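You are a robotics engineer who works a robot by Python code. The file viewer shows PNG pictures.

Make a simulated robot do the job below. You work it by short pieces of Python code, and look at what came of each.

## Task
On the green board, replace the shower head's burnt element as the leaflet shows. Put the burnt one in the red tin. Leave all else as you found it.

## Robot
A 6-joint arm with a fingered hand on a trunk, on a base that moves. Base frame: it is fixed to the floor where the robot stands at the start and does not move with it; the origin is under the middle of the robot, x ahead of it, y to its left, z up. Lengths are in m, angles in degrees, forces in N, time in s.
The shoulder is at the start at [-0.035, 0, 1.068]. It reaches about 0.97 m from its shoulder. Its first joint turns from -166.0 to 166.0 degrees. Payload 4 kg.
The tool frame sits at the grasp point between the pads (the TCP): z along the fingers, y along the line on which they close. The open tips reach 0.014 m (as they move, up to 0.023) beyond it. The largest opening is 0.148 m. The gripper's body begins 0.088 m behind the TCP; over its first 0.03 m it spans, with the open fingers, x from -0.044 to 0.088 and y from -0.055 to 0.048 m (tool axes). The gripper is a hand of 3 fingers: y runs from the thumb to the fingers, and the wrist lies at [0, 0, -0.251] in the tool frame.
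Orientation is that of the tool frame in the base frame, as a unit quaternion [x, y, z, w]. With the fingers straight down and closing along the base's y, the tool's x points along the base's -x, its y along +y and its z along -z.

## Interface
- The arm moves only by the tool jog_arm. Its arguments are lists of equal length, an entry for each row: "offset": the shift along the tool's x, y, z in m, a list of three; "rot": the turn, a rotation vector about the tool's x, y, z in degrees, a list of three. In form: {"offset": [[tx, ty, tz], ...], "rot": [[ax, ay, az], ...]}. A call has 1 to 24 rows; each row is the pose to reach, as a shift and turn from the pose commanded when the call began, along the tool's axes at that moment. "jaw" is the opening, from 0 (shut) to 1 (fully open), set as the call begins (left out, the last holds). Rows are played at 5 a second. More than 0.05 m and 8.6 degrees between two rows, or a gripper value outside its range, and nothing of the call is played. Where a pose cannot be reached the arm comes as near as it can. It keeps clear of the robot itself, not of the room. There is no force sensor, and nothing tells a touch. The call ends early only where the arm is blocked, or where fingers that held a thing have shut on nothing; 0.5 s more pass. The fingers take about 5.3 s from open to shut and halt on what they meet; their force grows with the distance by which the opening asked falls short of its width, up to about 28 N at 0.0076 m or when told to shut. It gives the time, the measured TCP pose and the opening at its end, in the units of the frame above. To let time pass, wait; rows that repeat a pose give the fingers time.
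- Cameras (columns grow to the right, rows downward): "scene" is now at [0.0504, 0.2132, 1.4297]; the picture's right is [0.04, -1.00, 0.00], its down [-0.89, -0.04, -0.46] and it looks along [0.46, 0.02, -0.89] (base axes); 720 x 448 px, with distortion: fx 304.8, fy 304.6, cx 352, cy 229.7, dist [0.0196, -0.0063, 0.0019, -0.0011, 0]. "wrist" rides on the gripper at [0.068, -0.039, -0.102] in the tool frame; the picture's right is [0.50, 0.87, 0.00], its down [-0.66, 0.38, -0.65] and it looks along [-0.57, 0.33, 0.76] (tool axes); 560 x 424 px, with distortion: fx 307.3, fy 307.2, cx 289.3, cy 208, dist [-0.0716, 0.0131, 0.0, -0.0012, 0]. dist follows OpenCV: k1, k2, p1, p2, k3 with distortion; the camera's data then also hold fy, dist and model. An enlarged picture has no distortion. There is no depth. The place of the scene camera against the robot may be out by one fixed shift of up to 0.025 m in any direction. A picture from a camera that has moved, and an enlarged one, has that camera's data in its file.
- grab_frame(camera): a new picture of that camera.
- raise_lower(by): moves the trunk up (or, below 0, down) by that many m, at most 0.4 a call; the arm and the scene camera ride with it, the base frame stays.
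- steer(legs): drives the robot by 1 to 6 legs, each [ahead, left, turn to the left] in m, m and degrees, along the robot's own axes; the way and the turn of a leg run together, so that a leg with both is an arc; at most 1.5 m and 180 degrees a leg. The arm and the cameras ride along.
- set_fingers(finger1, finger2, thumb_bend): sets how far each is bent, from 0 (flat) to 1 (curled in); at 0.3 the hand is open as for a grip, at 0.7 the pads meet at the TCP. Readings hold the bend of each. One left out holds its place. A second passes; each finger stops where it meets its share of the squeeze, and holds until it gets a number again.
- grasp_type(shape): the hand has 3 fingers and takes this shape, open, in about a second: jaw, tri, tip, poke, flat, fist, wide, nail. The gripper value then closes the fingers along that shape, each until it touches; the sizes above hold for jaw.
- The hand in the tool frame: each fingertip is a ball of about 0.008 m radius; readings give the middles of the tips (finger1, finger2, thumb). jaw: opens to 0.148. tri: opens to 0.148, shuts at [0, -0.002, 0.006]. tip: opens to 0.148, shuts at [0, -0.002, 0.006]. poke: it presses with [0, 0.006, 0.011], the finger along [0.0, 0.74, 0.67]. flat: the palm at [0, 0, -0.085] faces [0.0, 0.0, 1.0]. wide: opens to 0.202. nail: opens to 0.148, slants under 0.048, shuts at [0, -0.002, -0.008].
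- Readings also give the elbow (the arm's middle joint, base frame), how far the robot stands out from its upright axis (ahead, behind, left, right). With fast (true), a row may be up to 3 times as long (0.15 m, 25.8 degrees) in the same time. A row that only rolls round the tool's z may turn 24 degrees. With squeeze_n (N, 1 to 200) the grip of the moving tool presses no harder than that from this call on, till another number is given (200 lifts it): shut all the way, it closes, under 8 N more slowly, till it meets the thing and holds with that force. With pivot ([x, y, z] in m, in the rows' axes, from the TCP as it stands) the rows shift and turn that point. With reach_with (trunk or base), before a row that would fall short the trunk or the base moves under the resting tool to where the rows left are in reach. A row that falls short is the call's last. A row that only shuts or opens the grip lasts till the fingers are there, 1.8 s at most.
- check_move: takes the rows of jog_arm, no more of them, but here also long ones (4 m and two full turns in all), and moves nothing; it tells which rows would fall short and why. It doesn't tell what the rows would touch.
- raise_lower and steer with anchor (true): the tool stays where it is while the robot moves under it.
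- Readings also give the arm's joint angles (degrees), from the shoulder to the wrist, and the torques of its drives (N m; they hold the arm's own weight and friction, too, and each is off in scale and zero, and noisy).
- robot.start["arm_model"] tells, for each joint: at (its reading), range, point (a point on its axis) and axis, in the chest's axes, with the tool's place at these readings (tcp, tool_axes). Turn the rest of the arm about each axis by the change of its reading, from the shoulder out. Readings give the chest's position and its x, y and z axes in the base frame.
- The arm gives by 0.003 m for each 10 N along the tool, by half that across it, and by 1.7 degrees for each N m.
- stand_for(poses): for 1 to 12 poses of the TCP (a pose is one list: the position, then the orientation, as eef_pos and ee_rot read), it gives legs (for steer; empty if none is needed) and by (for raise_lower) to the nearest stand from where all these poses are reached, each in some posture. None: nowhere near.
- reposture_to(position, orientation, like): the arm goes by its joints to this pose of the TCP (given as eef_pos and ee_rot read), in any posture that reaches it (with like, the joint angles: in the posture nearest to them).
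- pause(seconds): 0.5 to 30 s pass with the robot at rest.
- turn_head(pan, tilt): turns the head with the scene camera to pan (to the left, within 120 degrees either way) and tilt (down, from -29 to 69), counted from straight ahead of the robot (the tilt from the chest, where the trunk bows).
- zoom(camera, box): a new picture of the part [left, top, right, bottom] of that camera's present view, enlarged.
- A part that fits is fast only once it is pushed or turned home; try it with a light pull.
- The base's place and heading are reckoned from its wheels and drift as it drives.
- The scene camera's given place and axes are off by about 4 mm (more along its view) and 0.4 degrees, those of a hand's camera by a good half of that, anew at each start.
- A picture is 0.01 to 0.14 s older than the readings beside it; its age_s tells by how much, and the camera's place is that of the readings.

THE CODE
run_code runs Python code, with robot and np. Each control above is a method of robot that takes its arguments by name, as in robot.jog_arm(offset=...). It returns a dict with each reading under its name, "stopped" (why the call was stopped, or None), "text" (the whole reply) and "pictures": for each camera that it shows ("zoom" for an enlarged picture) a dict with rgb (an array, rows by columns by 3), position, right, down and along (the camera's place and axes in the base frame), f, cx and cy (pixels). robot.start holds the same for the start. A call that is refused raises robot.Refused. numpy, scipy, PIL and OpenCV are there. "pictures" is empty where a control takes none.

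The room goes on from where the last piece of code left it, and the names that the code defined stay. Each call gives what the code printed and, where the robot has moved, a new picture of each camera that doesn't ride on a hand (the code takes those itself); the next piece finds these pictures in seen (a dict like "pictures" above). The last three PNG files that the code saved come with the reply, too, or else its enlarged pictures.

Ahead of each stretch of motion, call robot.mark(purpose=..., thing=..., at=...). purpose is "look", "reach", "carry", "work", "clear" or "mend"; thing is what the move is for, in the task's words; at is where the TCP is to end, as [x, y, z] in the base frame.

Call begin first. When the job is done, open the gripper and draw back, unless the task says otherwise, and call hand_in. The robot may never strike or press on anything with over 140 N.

Request:
begin()

```text
The code runs in /workdir/runs/start0.
t: 0.0
eef_pos: [0.3914, -0.0711, 1.1081]
ee_rot: [0.0, 1.0, 0.0, 0.0]
opening: 0.1479
shape: jaw
bend: [0.3, 0.3, 0.3]
fingertips: [[0.0706, 0.0408, 0.0063], [-0.0713, 0.0411, 0.0056], [-0.0003, -0.0816, 0.0059]]
joint angles: [10.8, -1.3, 0.0, 100.3, 1.9, 71.4, -101.3]
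joint torques: [0.68, -7.91, -0.73, -4.63, -0.09, 0.08, -0.03]
elbow: [0.0577, -0.0039, 1.4335]
trunk travel left (down, up): [-0.22, 0.096]
robot x, y, heading: [0.0004, 0.0003, 0.3]
stands out: [0.473, 0.304, 0.332, 0.26]
chest position: [-0.0645, -0.0003, 1.0736]
chest axes: [[0.9853, 0.0, -0.1707], [0.0, 1.0, 0.0], [0.1707, 0.0, 0.9853]]
head pan, tilt: [2.5, 62.8]
at 0 s; pictures: scene
```

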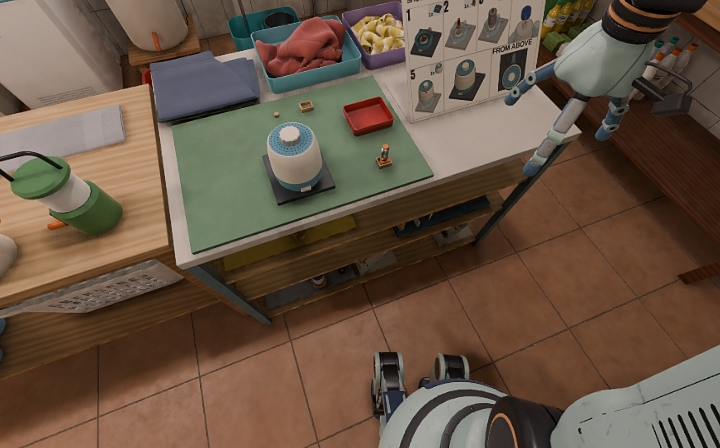

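```python
import numpy as np
from PIL import Image
print(robot.start.keys())
print(robot.start['text'])
print(robot.start['arm_model'])
r=robot.zoom(camera='scene',box=[395,0,555,125])
r2=robot.zoom(camera='scene',box=[250,90,410,210])
p=r['pictures']['zoom']
print({k:v for k,v in p.items() if k!='rgb'}, p['rgb'].shape)
```

```text
dict_keys(['stopped', 'text', 't', 'eef_pos', 'ee_rot', 'opening', 'shape', 'bend', 'fingertips', 'joint angles', 'joint torques', 'elbow', 'trunk travel left (down, up)', 'robot x, y, heading', 'stands out', 'chest position', 'chest axes', 'head pan, tilt', 'pictures', 'arm_model'])
t: 0.0
eef_pos: [0.3914, -0.0711, 1.1081]
ee_rot: [0.0, 1.0, 0.0, 0.0]
opening: 0.1479
shape: jaw
bend: [0.3, 0.3, 0.3]
fingertips: [[0.0706, 0.0408, 0.0063], [-0.0713, 0.0411, 0.0056], [-0.0003, -0.0816, 0.0059]]
joint angles: [10.8, -1.3, 0.0, 100.3, 1.9, 71.4, -101.3]
joint torques: [0.68, -7.91, -0.73, -4.63, -0.09, 0.08, -0.03]
elbow: [0.0577, -0.0039, 1.4335]
trunk travel left (down, up): [-0.22, 0.096]
robot x, y, heading: [0.0004, 0.0003, 0.3]
stands out: [0.473, 0.304, 0.332, 0.26]
chest position: [-0.0645, -0.0003, 1.0736]
chest axes: [[0.9853, 0.0, -0.1707], [0.0, 1.0, 0.0], [0.1707, 0.0, 0.9853]]
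head pan, tilt: [2.5, 62.8]
{'at': [10.8, -1.33, 0.0, 100.27, 1.93, 71.39, -101.27], 'range': [[-164.0, 164.0], [-84.0, 118.0], [0.0, 0.0], [2.0, 147.0], [-164.0, 164.0], [-115.0, 115.0], [-172.0, 172.0]], 'point': [[0.03, 0.0, -0.1675], [0.03, 0.0, 0.0], [0.0274, 0.0005, 0.1123], [0.0588, -0.0055, 0.3752], [0.1719, -0.0271, 0.3955], [0.4, -0.0706, 0.359], [0.4119, -0.0706, 0.29]], 'axis': [[0.0, 0.0, -1.0], [0.1875, 0.9823, 0.0], [0.0, 0.0, 0.0], [0.1875, 0.9823, 0.0], [0.9703, -0.1852, -0.1555], [0.1925, 0.9807, 0.0333], [0.1709, -0.0001, -0.9853]], 'slides': [False, False, False, False, False, False, False], 'tcp': [0.4428, -0.0706, 0.112], 'tool_axes': [[-0.9853, -0.0001, -0.1709], [-0.0001, 1.0, -0.0001], [0.1709, -0.0001, -0.9853]]}
{'position': array([0.0504, 0.2132, 1.4297]), 'right': array([ 0.0428, -0.9991,  0.    ]), 'down': array([-0.8884, -0.0381, -0.4575]), 'along': array([ 0.4571,  0.0196, -0.8892]), 'f': 1103.0, 'cx': -83.1, 'cy': 827.7, 'age_s': 0.036} (450, 720, 3)
at 0 s; pictures: 002_zoom.png, 003_zoom.png
```

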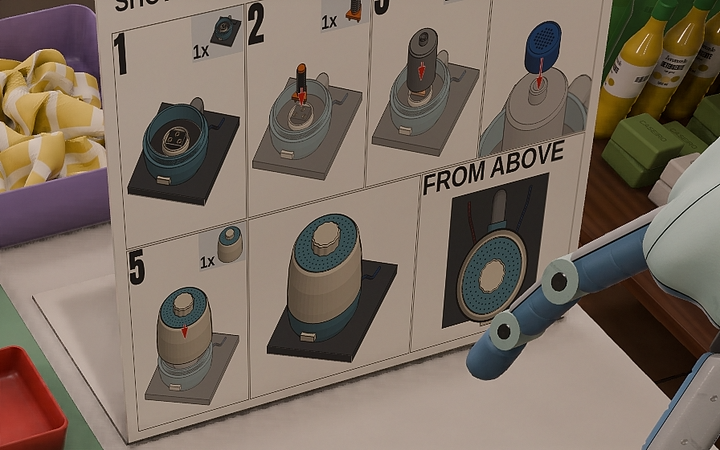

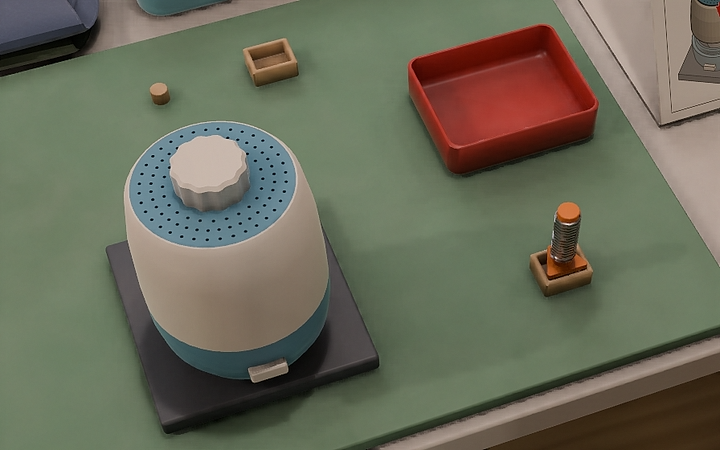

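```python
robot.mark(purpose='look',thing='leaflet',at=[0.3914,-0.0711,1.1081])
S0=robot.start['pictures']['scene']
Z0=r2['pictures']['zoom']
r=robot.turn_head(pan=-5,tilt=45)
print(r['text'])
r=robot.grab_frame(camera='scene')
S1=r['pictures']['scene']
print({k:v for k,v in S1.items() if k!='rgb'})
```

```text
t: 1.2
eef_pos: [0.3914, -0.0711, 1.1081]
ee_rot: [0.0, 1.0, 0.0, 0.0]
opening: 0.1479
shape: jaw
bend: [0.3, 0.3, 0.3]
fingertips: [[0.0706, 0.0408, 0.0063], [-0.0713, 0.0411, 0.0056], [-0.0003, -0.0816, 0.0059]]
joint angles: [10.8, -1.3, 0.0, 100.3, 1.9, 71.4, -101.3]
joint torques: [0.45, -8.03, -0.5, -5.28, -0.05, 0.11, -0.04]
elbow: [0.0577, -0.0039, 1.4335]
trunk travel left (down, up): [-0.22, 0.096]
robot x, y, heading: [0.0004, 0.0003, 0.3]
stands out: [0.473, 0.304, 0.341, 0.26]
chest position: [-0.0645, -0.0003, 1.0736]
chest axes: [[0.9853, 0.0, -0.1707], [0.0, 1.0, 0.0], [0.1707, 0.0, 0.9853]]
head pan, tilt: [-5.0, 45.1]
{'position': array([0.0745, 0.2014, 1.4569]), 'right': array([-0.0864, -0.9963,  0.    ]), 'down': array([-0.7053,  0.0612, -0.7062]), 'along': array([ 0.7036, -0.061 , -0.708 ]), 'f': 304.8, 'cx': 352.0, 'cy': 229.7, 'fy': 304.6, 'dist': array([ 0.0196, -0.0063,  0.0019, -0.0011,  0.    ]), 'model': 'radial', 'age_s': 0.014}
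at 1 s; pictures: scene
```

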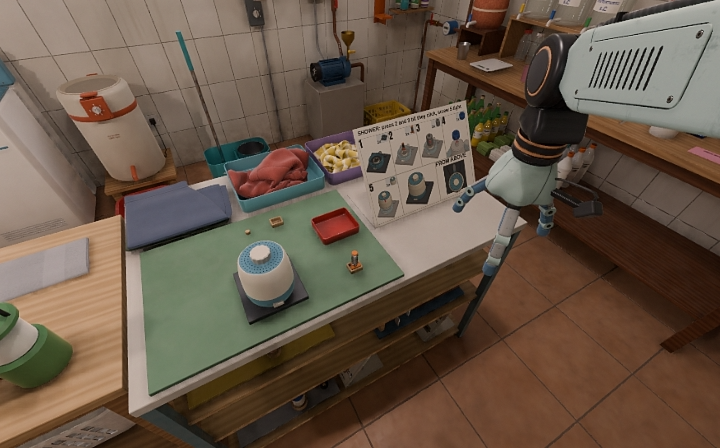

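```python
r=robot.zoom(camera='scene',box=[345,95,485,185])
r=robot.zoom(camera='scene',box=[352,115,422,180])
r=robot.zoom(camera='scene',box=[405,98,475,163])
```

```text
at 1 s; pictures: 007_zoom.png, 008_zoom.png, 009_zoom.png
```

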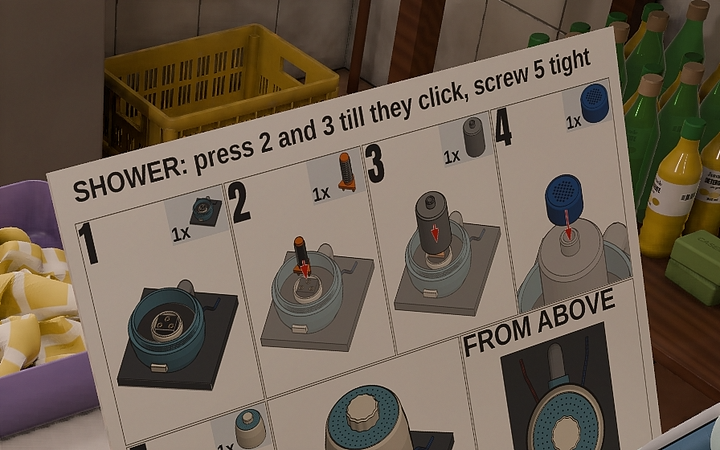

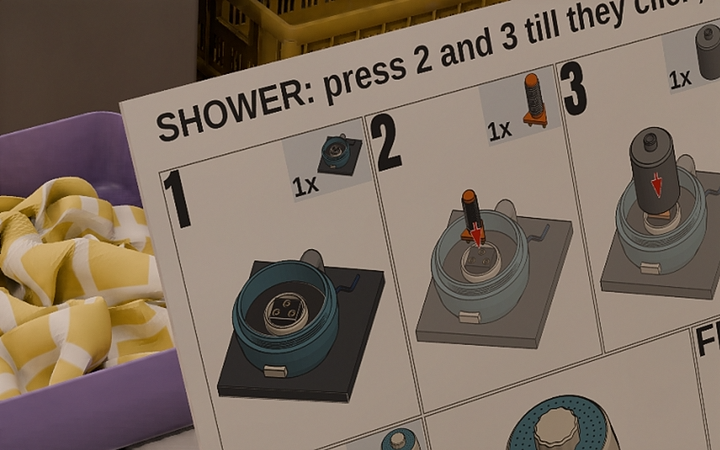

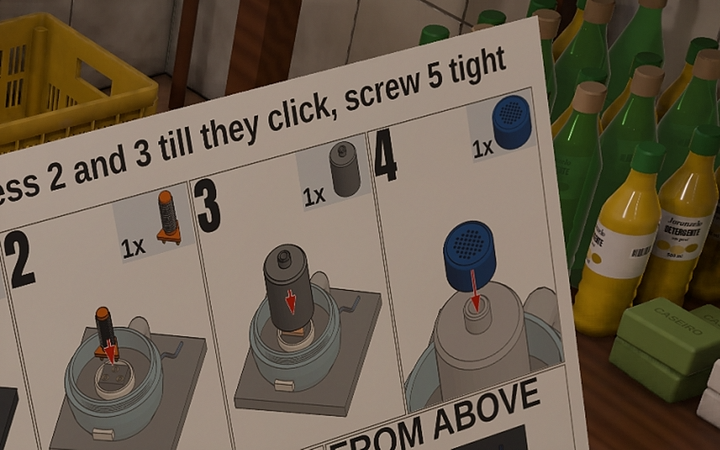

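```python
def Z(box,cam='scene'):
    return robot.zoom(camera=cam,box=[float(b) for b in box])['pictures']['zoom']
a=Z([360,125,420,180]);
b=Z([330,240,378,280]);
c=Z([225,230,315,325]);
```

```text
at 1 s; pictures: 010_zoom.png, 011_zoom.png, 012_zoom.png
```

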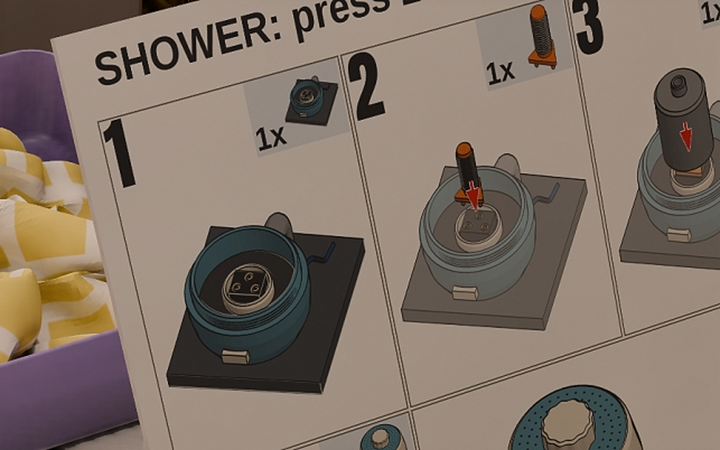

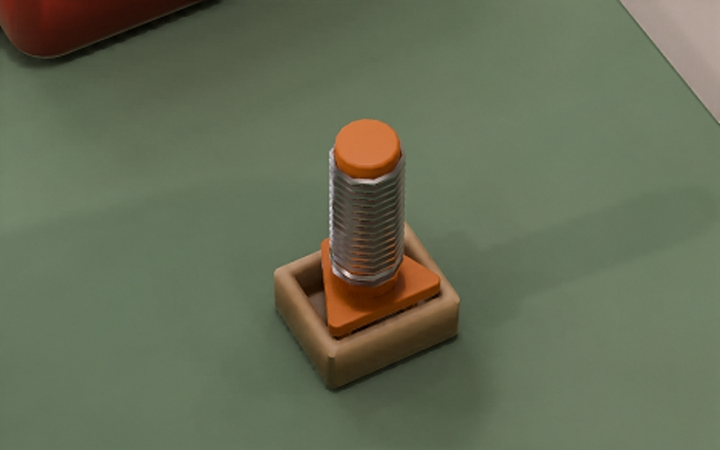

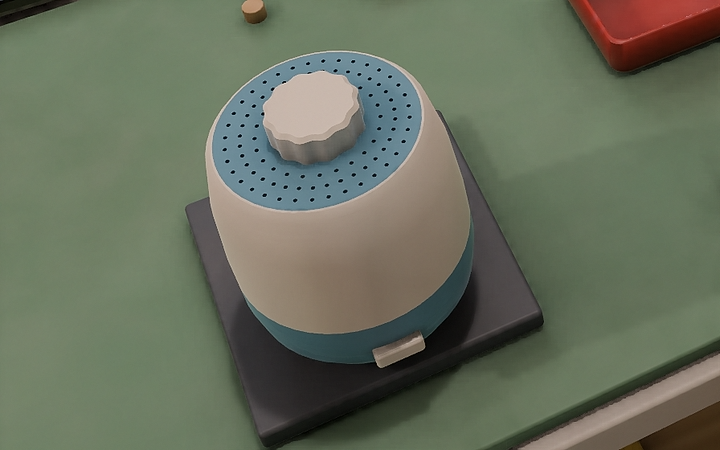

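```python
import cv2
from scipy.spatial.transform import Rotation as Rot
def save(p,name,scale=1):
    im=Image.fromarray(np.asarray(p['rgb'] if isinstance(p,dict) else p).astype(np.uint8))
    if scale!=1: im=im.resize((int(im.width*scale),int(im.height*scale)),Image.LANCZOS)
    im.save(name)
def G(cam): return robot.grab_frame(camera=cam)['pictures'][cam]
def info(p): return {k:v for k,v in p.items() if k!='rgb'}
W0=G('wrist'); print(info(W0)); save(W0,'w0.png',2)
```

```text
{'position': array([ 0.323 , -0.1101,  1.2093]), 'right': array([-4.996e-01,  8.662e-01,  6.000e-04]), 'down': array([0.6556, 0.3777, 0.6539]), 'along': array([ 0.5661,  0.3271, -0.7566]), 'f': 307.3, 'cx': 289.3, 'cy': 208.0, 'fy': 307.2, 'dist': array([-0.0716,  0.0131,  0.    , -0.0012,  0.    ]), 'model': 'radial', 'age_s': 0.016}
at 1 s; pictures: w0.png
```

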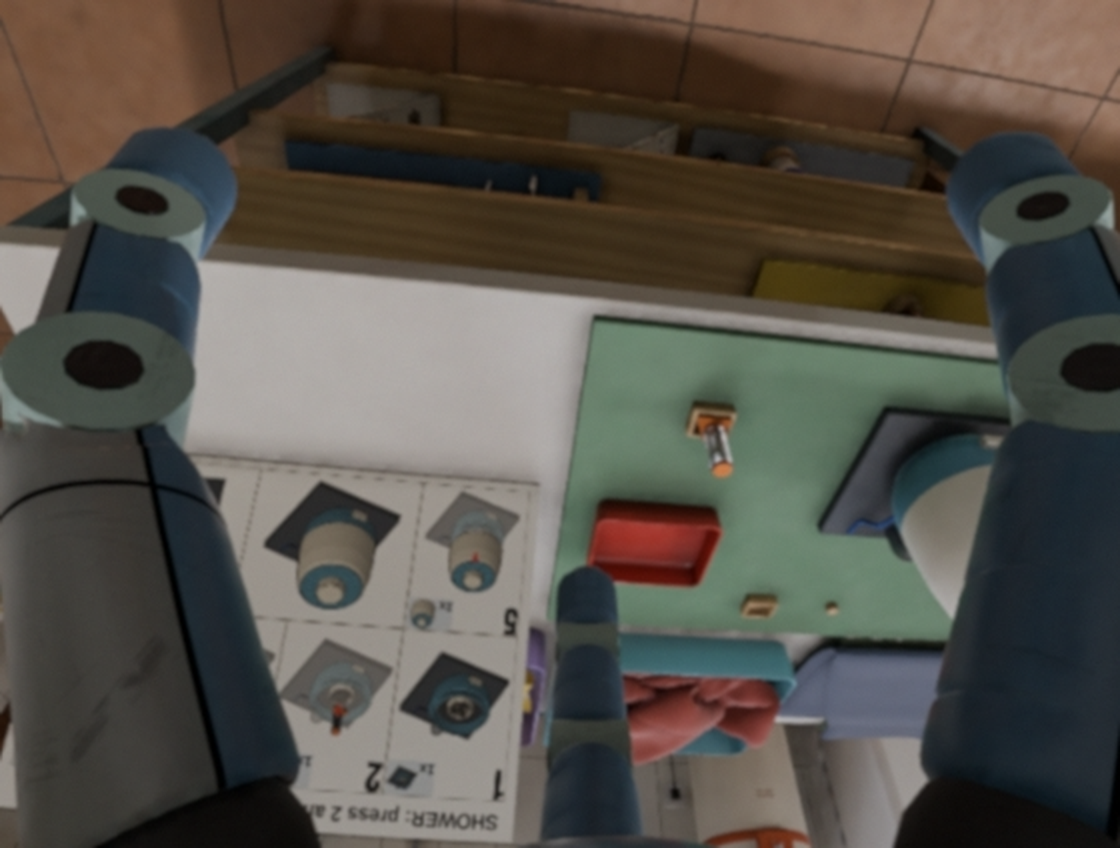

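```python
def ray(p,uv):
    u,v=uv
    if 'dist' in p:
        K=np.array([[p['f'],0,p['cx']],[0,p['fy'],p['cy']],[0,0,1]])
        x,y=cv2.undistortPoints(np.array([[[u,v]]],float),K,np.array(p['dist'],float))[0,0]
    else:
        x=(u-p['cx'])/p['f']; y=(v-p['cy'])/p.get('fy',p['f'])
    d=x*np.array(p['right'])+y*np.array(p['down'])+np.array(p['along'])
    return np.array(p['position'],float), d/np.linalg.norm(d)
def onz(p,uv,z):
    o,d=ray(p,uv); return o+d*(z-o[2])/d[2]
def tri(*obs):
    A=np.zeros((3,3));b=np.zeros(3);R=[]
    for p,uv in obs:
        o,d=ray(p,uv);M=np.eye(3)-np.outer(d,d);A+=M;b+=M@o;R.append((o,M))
    x=np.linalg.solve(A,b)
    return x,[float(np.linalg.norm(M@(x-o))) for o,M in R]
def proj(p,X):
    X=np.atleast_2d(X)-np.array(p['position'])
    c=np.stack([X@p['right'],X@p['down'],X@p['along']],1)
    if 'dist' in p:
        K=np.array([[p['f'],0,p['cx']],[0,p['fy'],p['cy']],[0,0,1]])
        return cv2.projectPoints(c,np.zeros(3),np.zeros(3),K,np.array(p['dist'],float))[0][:,0]
    return np.stack([c[:,0]/c[:,2]*p['f']+p['cx'],c[:,1]/c[:,2]*p.get('fy',p['f'])+p['cy']],1)
np.set_printoptions(precision=4,suppress=True,linewidth=150)
Wa=Z([280,145,450,320],'wrist'); save(Wa,'wa.png',1.5); print(info(Wa),Wa['rgb'].shape)
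Sa=Z([235,185,415,297]); save(Sa,'sa.png',1.5); print(info(Sa))
```

```text
{'position': array([ 0.323 , -0.1101,  1.2093]), 'right': array([-0.4996,  0.8662,  0.0006]), 'down': array([0.6556, 0.3777, 0.6539]), 'along': array([ 0.5661,  0.3271, -0.7566]), 'f': 716.9, 'cx': 97.3, 'cy': 150.5, 'age_s': 0.016} (420, 560, 3)
{'position': array([0.0745, 0.2014, 1.4569]), 'right': array([-0.0864, -0.9963,  0.    ]), 'down': array([-0.7053,  0.0612, -0.7062]), 'along': array([ 0.7036, -0.061 , -0.708 ]), 'f': 1221.9, 'cx': 467.2, 'cy': 180.0, 'age_s': 0.014}
at 1 s; pictures: wa.png, sa.png
```

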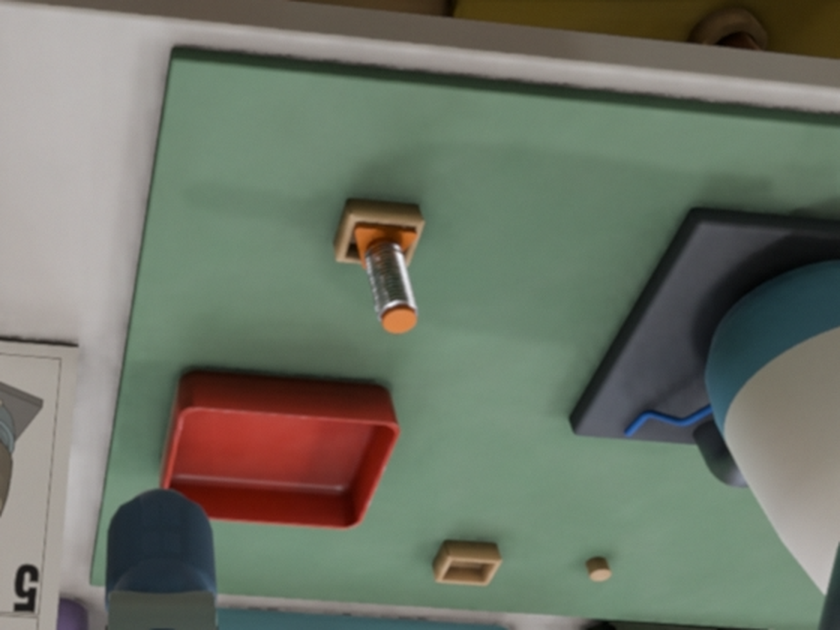

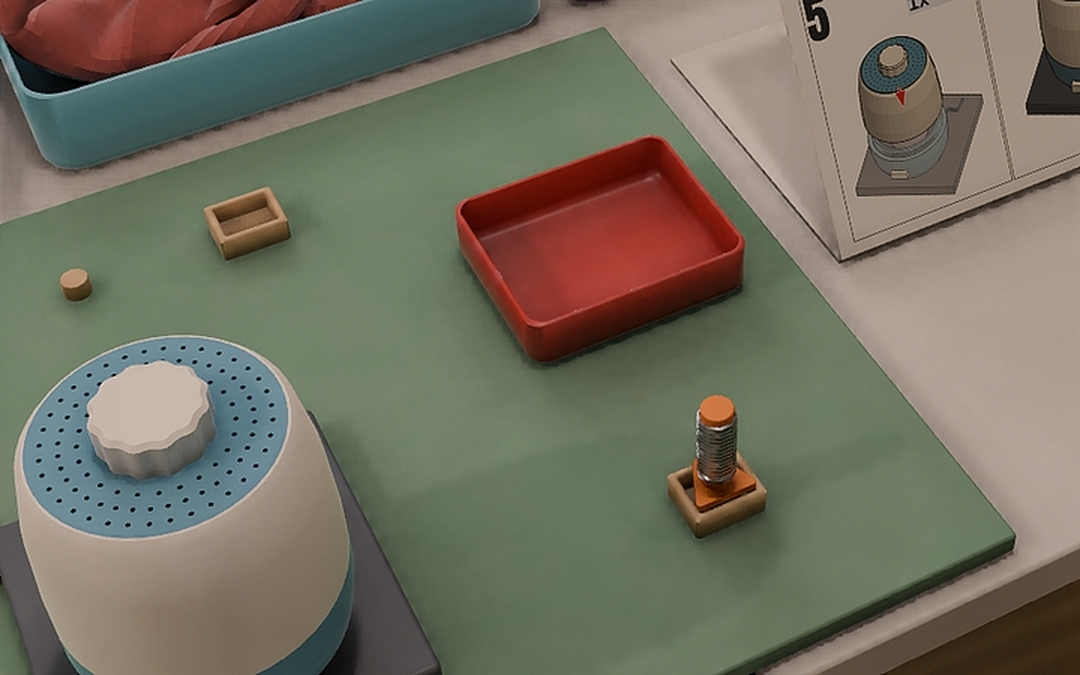

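```python
def s(u,v,k=1.5): return ((u+.5)/k-.5,(v+.5)/k-.5)
pairs={'el top':((399,319),(717,409)),'board near-right top':((174,55),(1014,535)),'peg top':((600,574),(74,278)),'board far right':((91,585),(604,28)),
'tin near-left rim':((398,428),(532,324)),'tin near right rim':((184,409),(744,243)),'tin far left rim':((356,526),(458,207)),
'plate near right':((693,215),(438,668))}
for k,(a,b) in pairs.items():
    print(k,*tri((Wa,s(*a)),(Sa,s(*b))))
```

```text
el top [0.5598 0.1524 0.8848] [0.002039537766043827, 0.002039537766043808]
board near-right top [0.5339 0.0246 0.815 ] [0.004825880516963106, 0.004825880516962981]
peg top [0.7097 0.4451 0.8382] [0.00011774434928725529, 0.00011774434928744307]
board far right [0.9057 0.1843 0.8209] [0.0012158439501816648, 0.001215843950181868]
tin near-left rim [0.646  0.2284 0.8529] [0.00083043235773449, 0.0008304323577346563]
tin near right rim [0.6949 0.127  0.8474] [0.0012309811217863648, 0.001230981121786364]
tin far left rim [0.7264 0.2623 0.854 ] [0.00011187552916782823, 0.00011187552916795016]
plate near right [0.4775 0.2692 0.8334] [0.003935931420027, 0.003935931420026942]
at 1 s; pictures: none, as the robot has not moved
```

```python
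st=robot.start
def pose(r): return np.array(r['eef_pos'],float), Rot.from_quat(r['ee_rot'])
p,R=pose(st)
tips=p+R.apply(np.array(st['fingertips']))
H=Z([440,170,580,285])
from PIL import ImageDraw
def overlay(pic,pts,name,scale=1.5,lines=None,r=3):
    im=Image.fromarray(pic['rgb'].astype(np.uint8)); im=im.resize((int(im.width*scale),int(im.height*scale)),Image.LANCZOS)
    d=ImageDraw.Draw(im)
    if pts is not None and len(pts):
        for u,v in (proj(pic,np.array(pts))+.5)*scale-.5:
            d.line([u-r,v,u+r,v],fill=(255,0,255));d.line([u,v-r,u,v+r],fill=(255,0,255))
    for L in (lines or []):
        uv=(proj(pic,np.array(L))+.5)*scale-.5
        d.line([tuple(x) for x in uv],fill=(255,255,0),width=1)
    im.save(name)
def ball(pic,c,r):
    d=c-pic['position'];d/=np.linalg.norm(d);a=np.cross(d,[0,0,1.]);a/=np.linalg.norm(a);b=np.cross(d,a)
    t=np.linspace(0,2*np.pi,40)[:,None];return c+r*(a*np.cos(t)+b*np.sin(t))
def circ(c,r):
    t=np.linspace(0,2*np.pi,73);return np.array(c)+r*np.stack([np.cos(t),np.sin(t),0*t],1)
overlay(H,tips,'h.png',lines=[ball(H,t,.008) for t in tips])
for uv in [(388,353),(450,356),(450,380)]:
    print(onz(S0,uv,0.1),onz(S0,uv,0.3))
print('table corners',onz(S0,(178,264),0.815),onz(S0,(581,132),0.815))
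print('legs',onz(S0,(268,323),0),onz(S0,(478,243),0))
print('knob',onz(Sa,s(148,405),0.97))
```

```text
[0.1798 0.0727 0.1   ] [0.1603 0.0938 0.3   ]
[ 0.1799 -0.1765  0.1   ] [ 0.1605 -0.1179  0.3   ]
[ 0.0935 -0.1671  0.1   ] [ 0.087  -0.1099  0.3   ]
table corners [0.2689 0.5932 0.815 ] [ 0.69   -0.3776  0.815 ]
legs [ 0.2935  0.605  -0.    ] [ 0.7367 -0.4069  0.    ]
knob [0.5088 0.3578 0.97  ]
at 1 s; pictures: h.png
```

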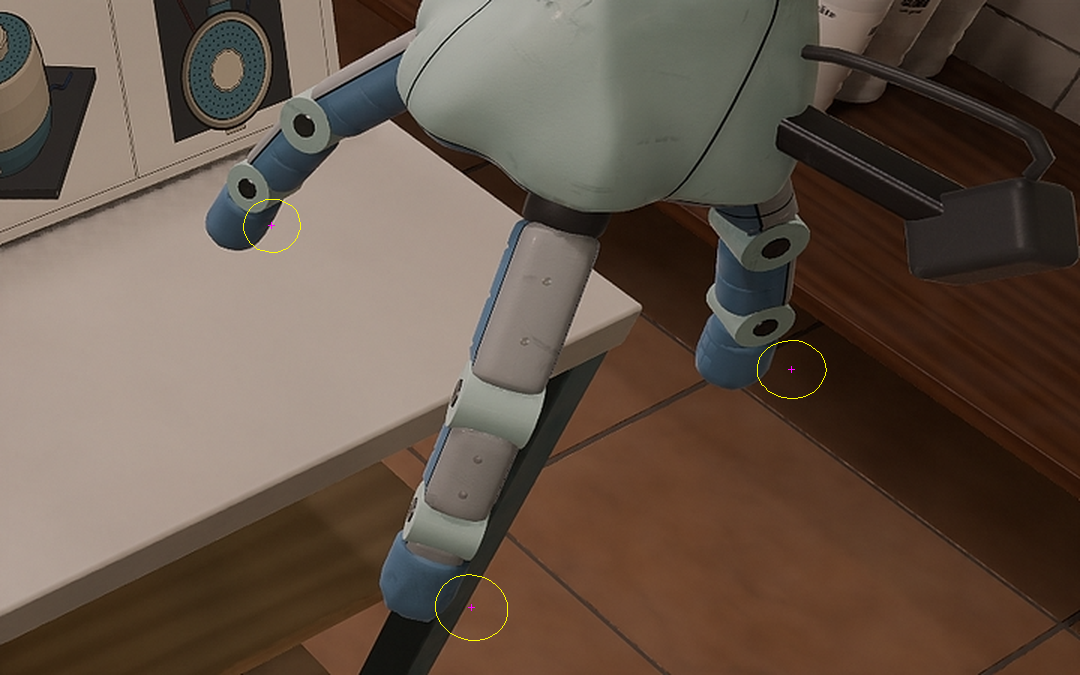

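```python
from scipy.optimize import least_squares
def corr(p,dt,dr=np.zeros(3)):
    q=dict(p); q['position']=np.array(p['position'])+dt
    M=np.stack([p['right'],p['down'],p['along']],1)@Rot.from_rotvec(dr).as_matrix()
    q['right'],q['down'],q['along']=M.T
    return q
tipobs=[s(415,586),s(234,224),s(727,361)]
def res(x):
    dt,dr=x[:3],x[3:6]
    e=list(((proj(corr(H,dt,dr),tips)-np.array(tipobs))/2).ravel())
    P={}
    for k,(a,b) in pairs.items():
        X,d=tri((Wa,s(*a)),(corr(Sa,dt,dr),s(*b)));P[k]=X
        e+=list((proj(corr(Sa,dt,dr),X)[0]-s(*b))/2)
    e.append((P['board near-right top'][2]-P['board far right'][2])/.002)
    e+=list(dr/np.radians(.3))+list(dt/.015)
    res.P=P
    return e
o=least_squares(res,np.zeros(6),x_scale=.01);print(o.x,np.round(o.fun,1));res(o.x)
for k,v in res.P.items():print(k,v)
DT,DR=o.x[:3],o.x[3:]
```

```text
[-0.019  -0.0028  0.0141  0.0016 -0.0016 -0.0011] [-0.2  0.  -0.1  0.   0.1  0.2 -0.  -0.1  0.3  0.9 -0.1 -0.6  0.  -0.2 -0.1 -0.4  0.   0.3 -0.  -0.3  0.1  0.4 -0.9  0.3 -0.3 -0.2 -1.3 -0.2  0.9]
el top [0.5559 0.1497 0.8865]
board near-right top [0.5267 0.0209 0.8213]
peg top [0.7138 0.4521 0.8329]
board far right [0.9039 0.183  0.823 ]
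tin near-left rim [0.6443 0.2276 0.8528]
tin near right rim [0.6897 0.1241 0.8514]
tin far left rim [0.7262 0.2624 0.8534]
plate near right [0.4755 0.2704 0.8296]
at 1 s; pictures: none, as the robot has not moved
```

```python
def ZS(box): return corr(Z(box),DT,DR)
Sc=corr(c,DT,DR); S1c=corr(S1,DT,DR)
for n,uv in {'pl NL':(262,438),'pl NR':(541,314),'pl FL':(187,206),'pl FR':(440,111)}.items(): print(n,onz(Sc,uv,0.830))
for n,uv in {'NL':(148,392),'FL':(141,254),'NR':(403,274),'FR':(336,190)}.items(): print(n,onz(S1c,uv,0.822))
for z in (0.95,0.96,0.97,0.98,0.99): print(z,onz(Sc,(311,105),z), np.linalg.norm(onz(Sc,(262,112),z)-onz(Sc,(360,99),z)))
Wb=Z([400,190,540,330],'wrist'); save(Wb,'wb.png',1.5)
```

```text
pl NL [0.417  0.4024 0.83  ]
pl NR [0.4752 0.2698 0.83  ]
pl FL [0.5608 0.4644 0.83  ]
pl FR [0.6181 0.3306 0.83  ]
NL [0.2913 0.5774 0.822 ]
FL [0.6584 0.7334 0.822 ]
NR [0.5273 0.0243 0.822 ]
FR [0.9015 0.1827 0.822 ]
0.95 [0.5218 0.3672 0.95  ] 0.04551743653796874
0.96 [0.5128 0.3639 0.96  ] 0.044643835441587926
0.97 [0.5039 0.3607 0.97  ] 0.04377023434520712
0.98 [0.4949 0.3575 0.98  ] 0.042896633248826414
0.99 [0.486  0.3542 0.99  ] 0.0420230321524456
at 1 s; pictures: wb.png
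```

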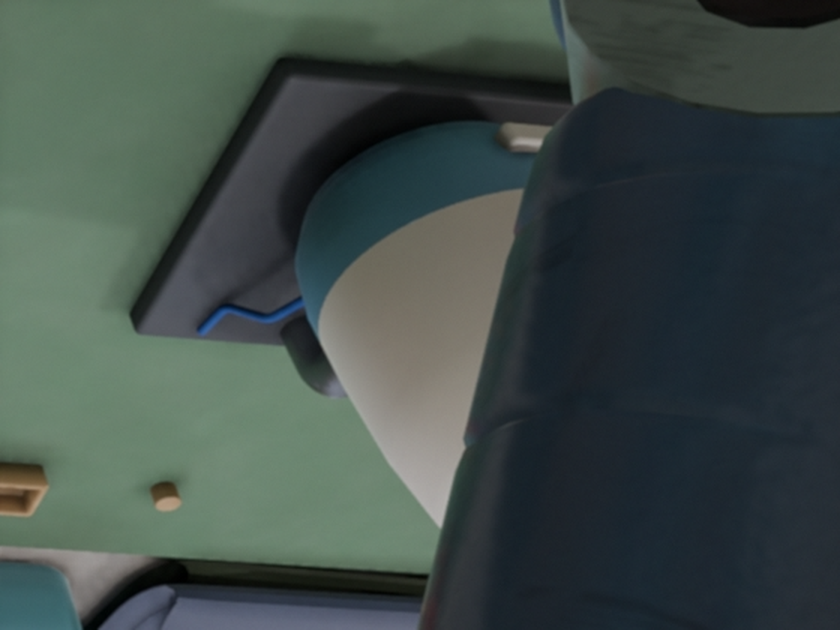

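```python
TH=np.radians(23.2); N=np.array([np.cos(TH),np.sin(TH),0]); L=np.array([-np.sin(TH),np.cos(TH),0]); UP=np.array([0,0,1.])
def T(n,l,z): return n*N+l*L+z*UP
def nl(X): return np.array([X@N,X@L,X[2]])
def brief(r):
    for k in ['stopped','t','eef_pos','ee_rot','opening','bend','fingertips','joint angles','joint torques']: print(' ',k,r[k])
robot.mark(purpose='reach',thing='shower head cover',at=T(.59,-.02,1.108).tolist())
r=robot.steer(legs=[[0.187,0.090,22.9]]); print(r['text'])
r=robot.turn_head(pan=-20,tilt=54); last=r
```

```text
t: 3.4
eef_pos: [0.5541, 0.2081, 1.1094]
ee_rot: [-0.194, 0.981, 0.0, 0.0]
opening: 0.1479
shape: jaw
bend: [0.3, 0.3, 0.3]
fingertips: [[0.0706, 0.0408, 0.0063], [-0.0713, 0.0411, 0.0056], [-0.0003, -0.0816, 0.0059]]
joint angles: [10.8, -1.3, 0.0, 100.3, 1.9, 71.4, -101.3]
joint torques: [0.43, -7.94, -0.56, -5.16, -0.12, 0.07, -0.11]
elbow: [0.2219, 0.1455, 1.4343]
trunk travel left (down, up): [-0.22, 0.096]
robot x, y, heading: [0.1649, 0.1235, 22.4]
stands out: [0.473, 0.304, 0.341, 0.26]
chest position: [0.1063, 0.101, 1.0721]
chest axes: [[0.9116, 0.374, -0.1704], [-0.3796, 0.9252, 0.0], [0.1577, 0.0647, 0.9854]]
head pan, tilt: [-5.0, 45.1]
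at 5 s; pictures: scene
```

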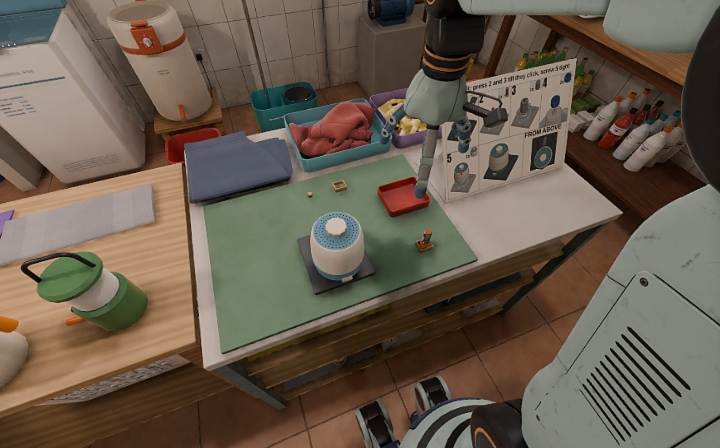

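```python
print(last['text'])
S2=G('scene'); print(info(S2))
H2=Z([365,115,495,205]); 
p,R=pose(last); tips2=p+R.apply(np.array(last['fingertips']))
DT1=Rot.from_euler('z',22.1,degrees=True).apply(DT)
overlay(corr(H2,DT1,DR),tips2,'h.png',lines=[ball(H2,t,.008) for t in tips2])
W1=G('wrist'); save(W1,'w1.png',2)
S2a=Z([285,170,485,300]); save(S2a,'s2a.png',1.5)
```

```text
t: 4.5
eef_pos: [0.5546, 0.2086, 1.1093]
ee_rot: [-0.194, 0.981, 0.0, 0.0]
opening: 0.1479
shape: jaw
bend: [0.3, 0.3, 0.3]
fingertips: [[0.0706, 0.0408, 0.0063], [-0.0713, 0.0411, 0.0056], [-0.0003, -0.0816, 0.0059]]
joint angles: [10.8, -1.3, 0.0, 100.3, 1.9, 71.4, -101.3]
joint torques: [0.68, -7.96, -0.46, -5.35, -0.17, 0.14, -0.08]
elbow: [0.2219, 0.1455, 1.4343]
trunk travel left (down, up): [-0.22, 0.096]
robot x, y, heading: [0.1651, 0.1237, 22.4]
stands out: [0.473, 0.304, 0.353, 0.26]
chest position: [0.1067, 0.1014, 1.0721]
chest axes: [[0.9115, 0.3741, -0.1707], [-0.3797, 0.9251, 0.0], [0.1579, 0.0648, 0.9853]]
head pan, tilt: [-19.9, 53.9]
{'position': array([0.1527, 0.3139, 1.4425]), 'right': array([ 0.0423, -0.9991,  0.    ]), 'down': array([-0.8069, -0.0342, -0.5897]), 'along': array([ 0.5892,  0.025 , -0.8076]), 'f': 304.8, 'cx': 352.0, 'cy': 229.7, 'fy': 304.6, 'dist': array([ 0.0196, -0.0063,  0.0019, -0.0011,  0.    ]), 'model': 'radial', 'age_s': 0.039}
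at 5 s; pictures: h.png, w1.png, s2a.png
```

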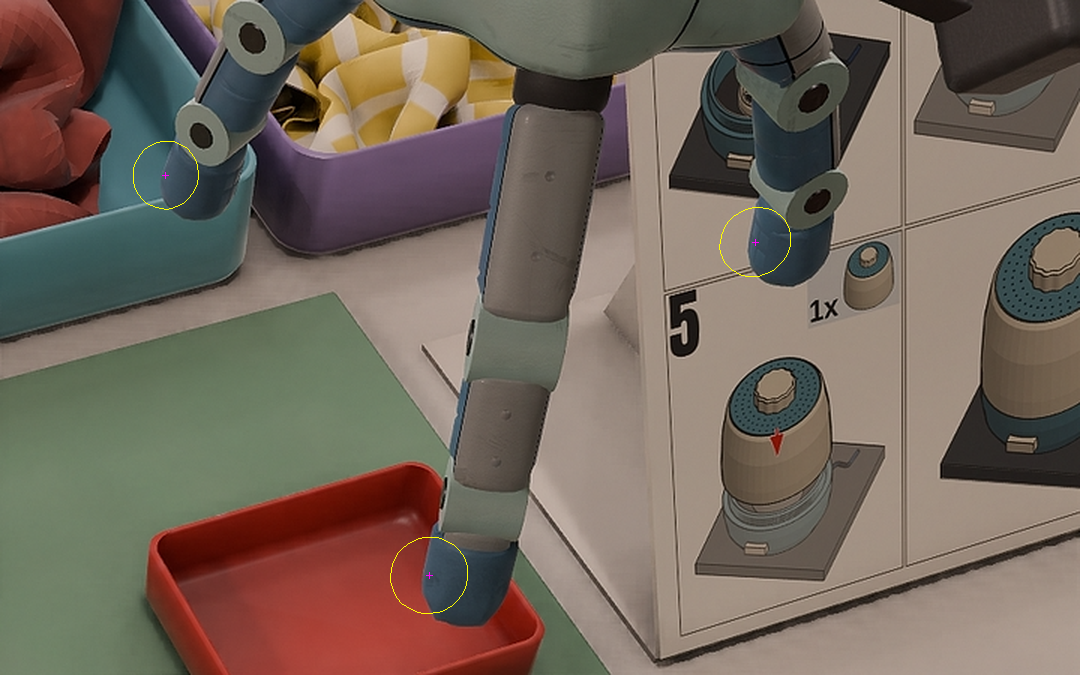

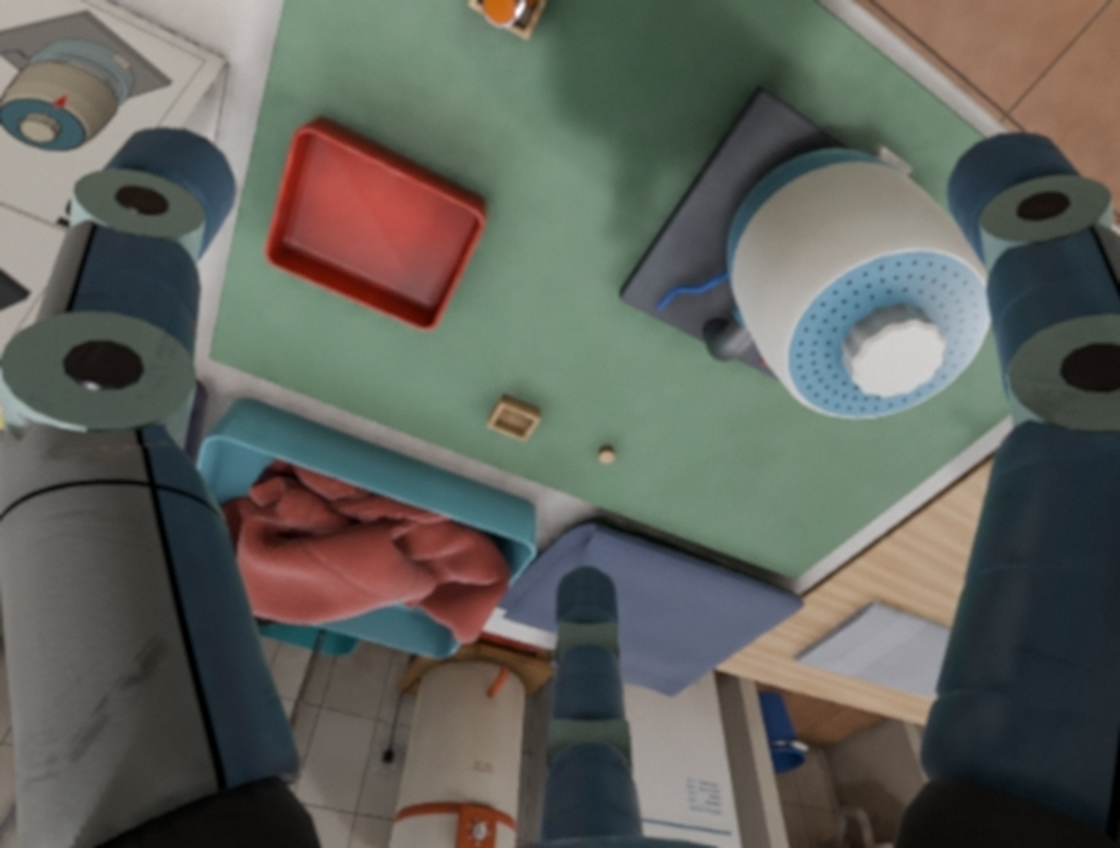

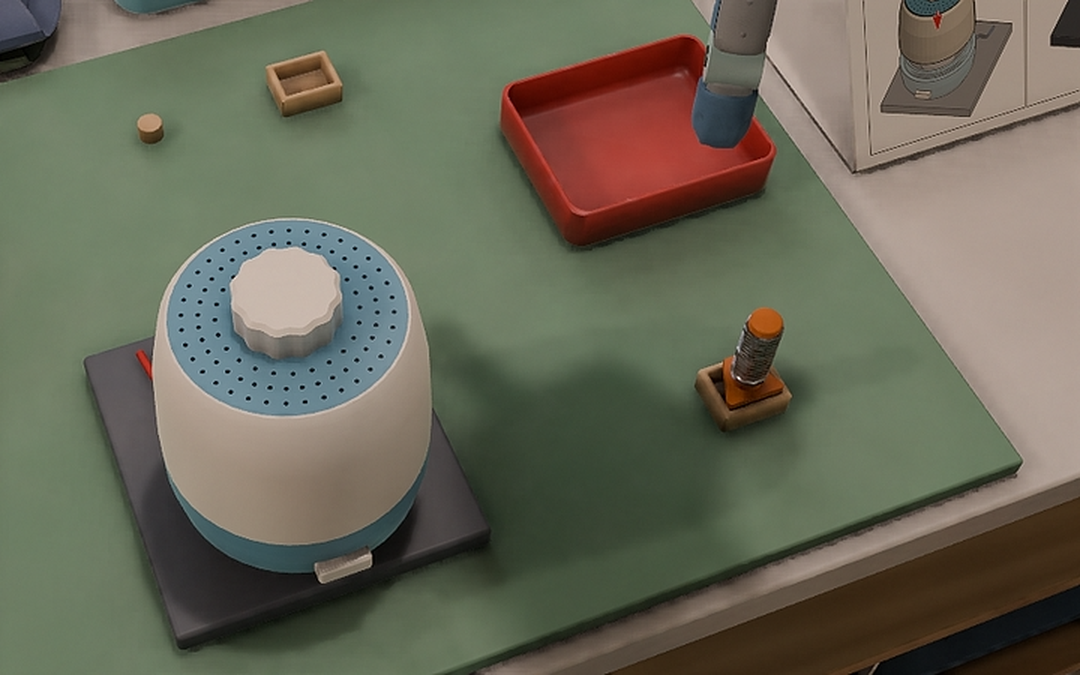

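```python
W1a=Z([300,35,520,215],'wrist'); save(W1a,'w1a.png',2)
W1b=Z([95,50,325,240],'wrist'); save(W1b,'w1b.png',2)
overlay(corr(H2,DT,DR),tips2,'h.png',lines=[ball(H2,t,.008) for t in tips2])
```

```text
at 5 s; pictures: w1a.png, w1b.png, h.png
```

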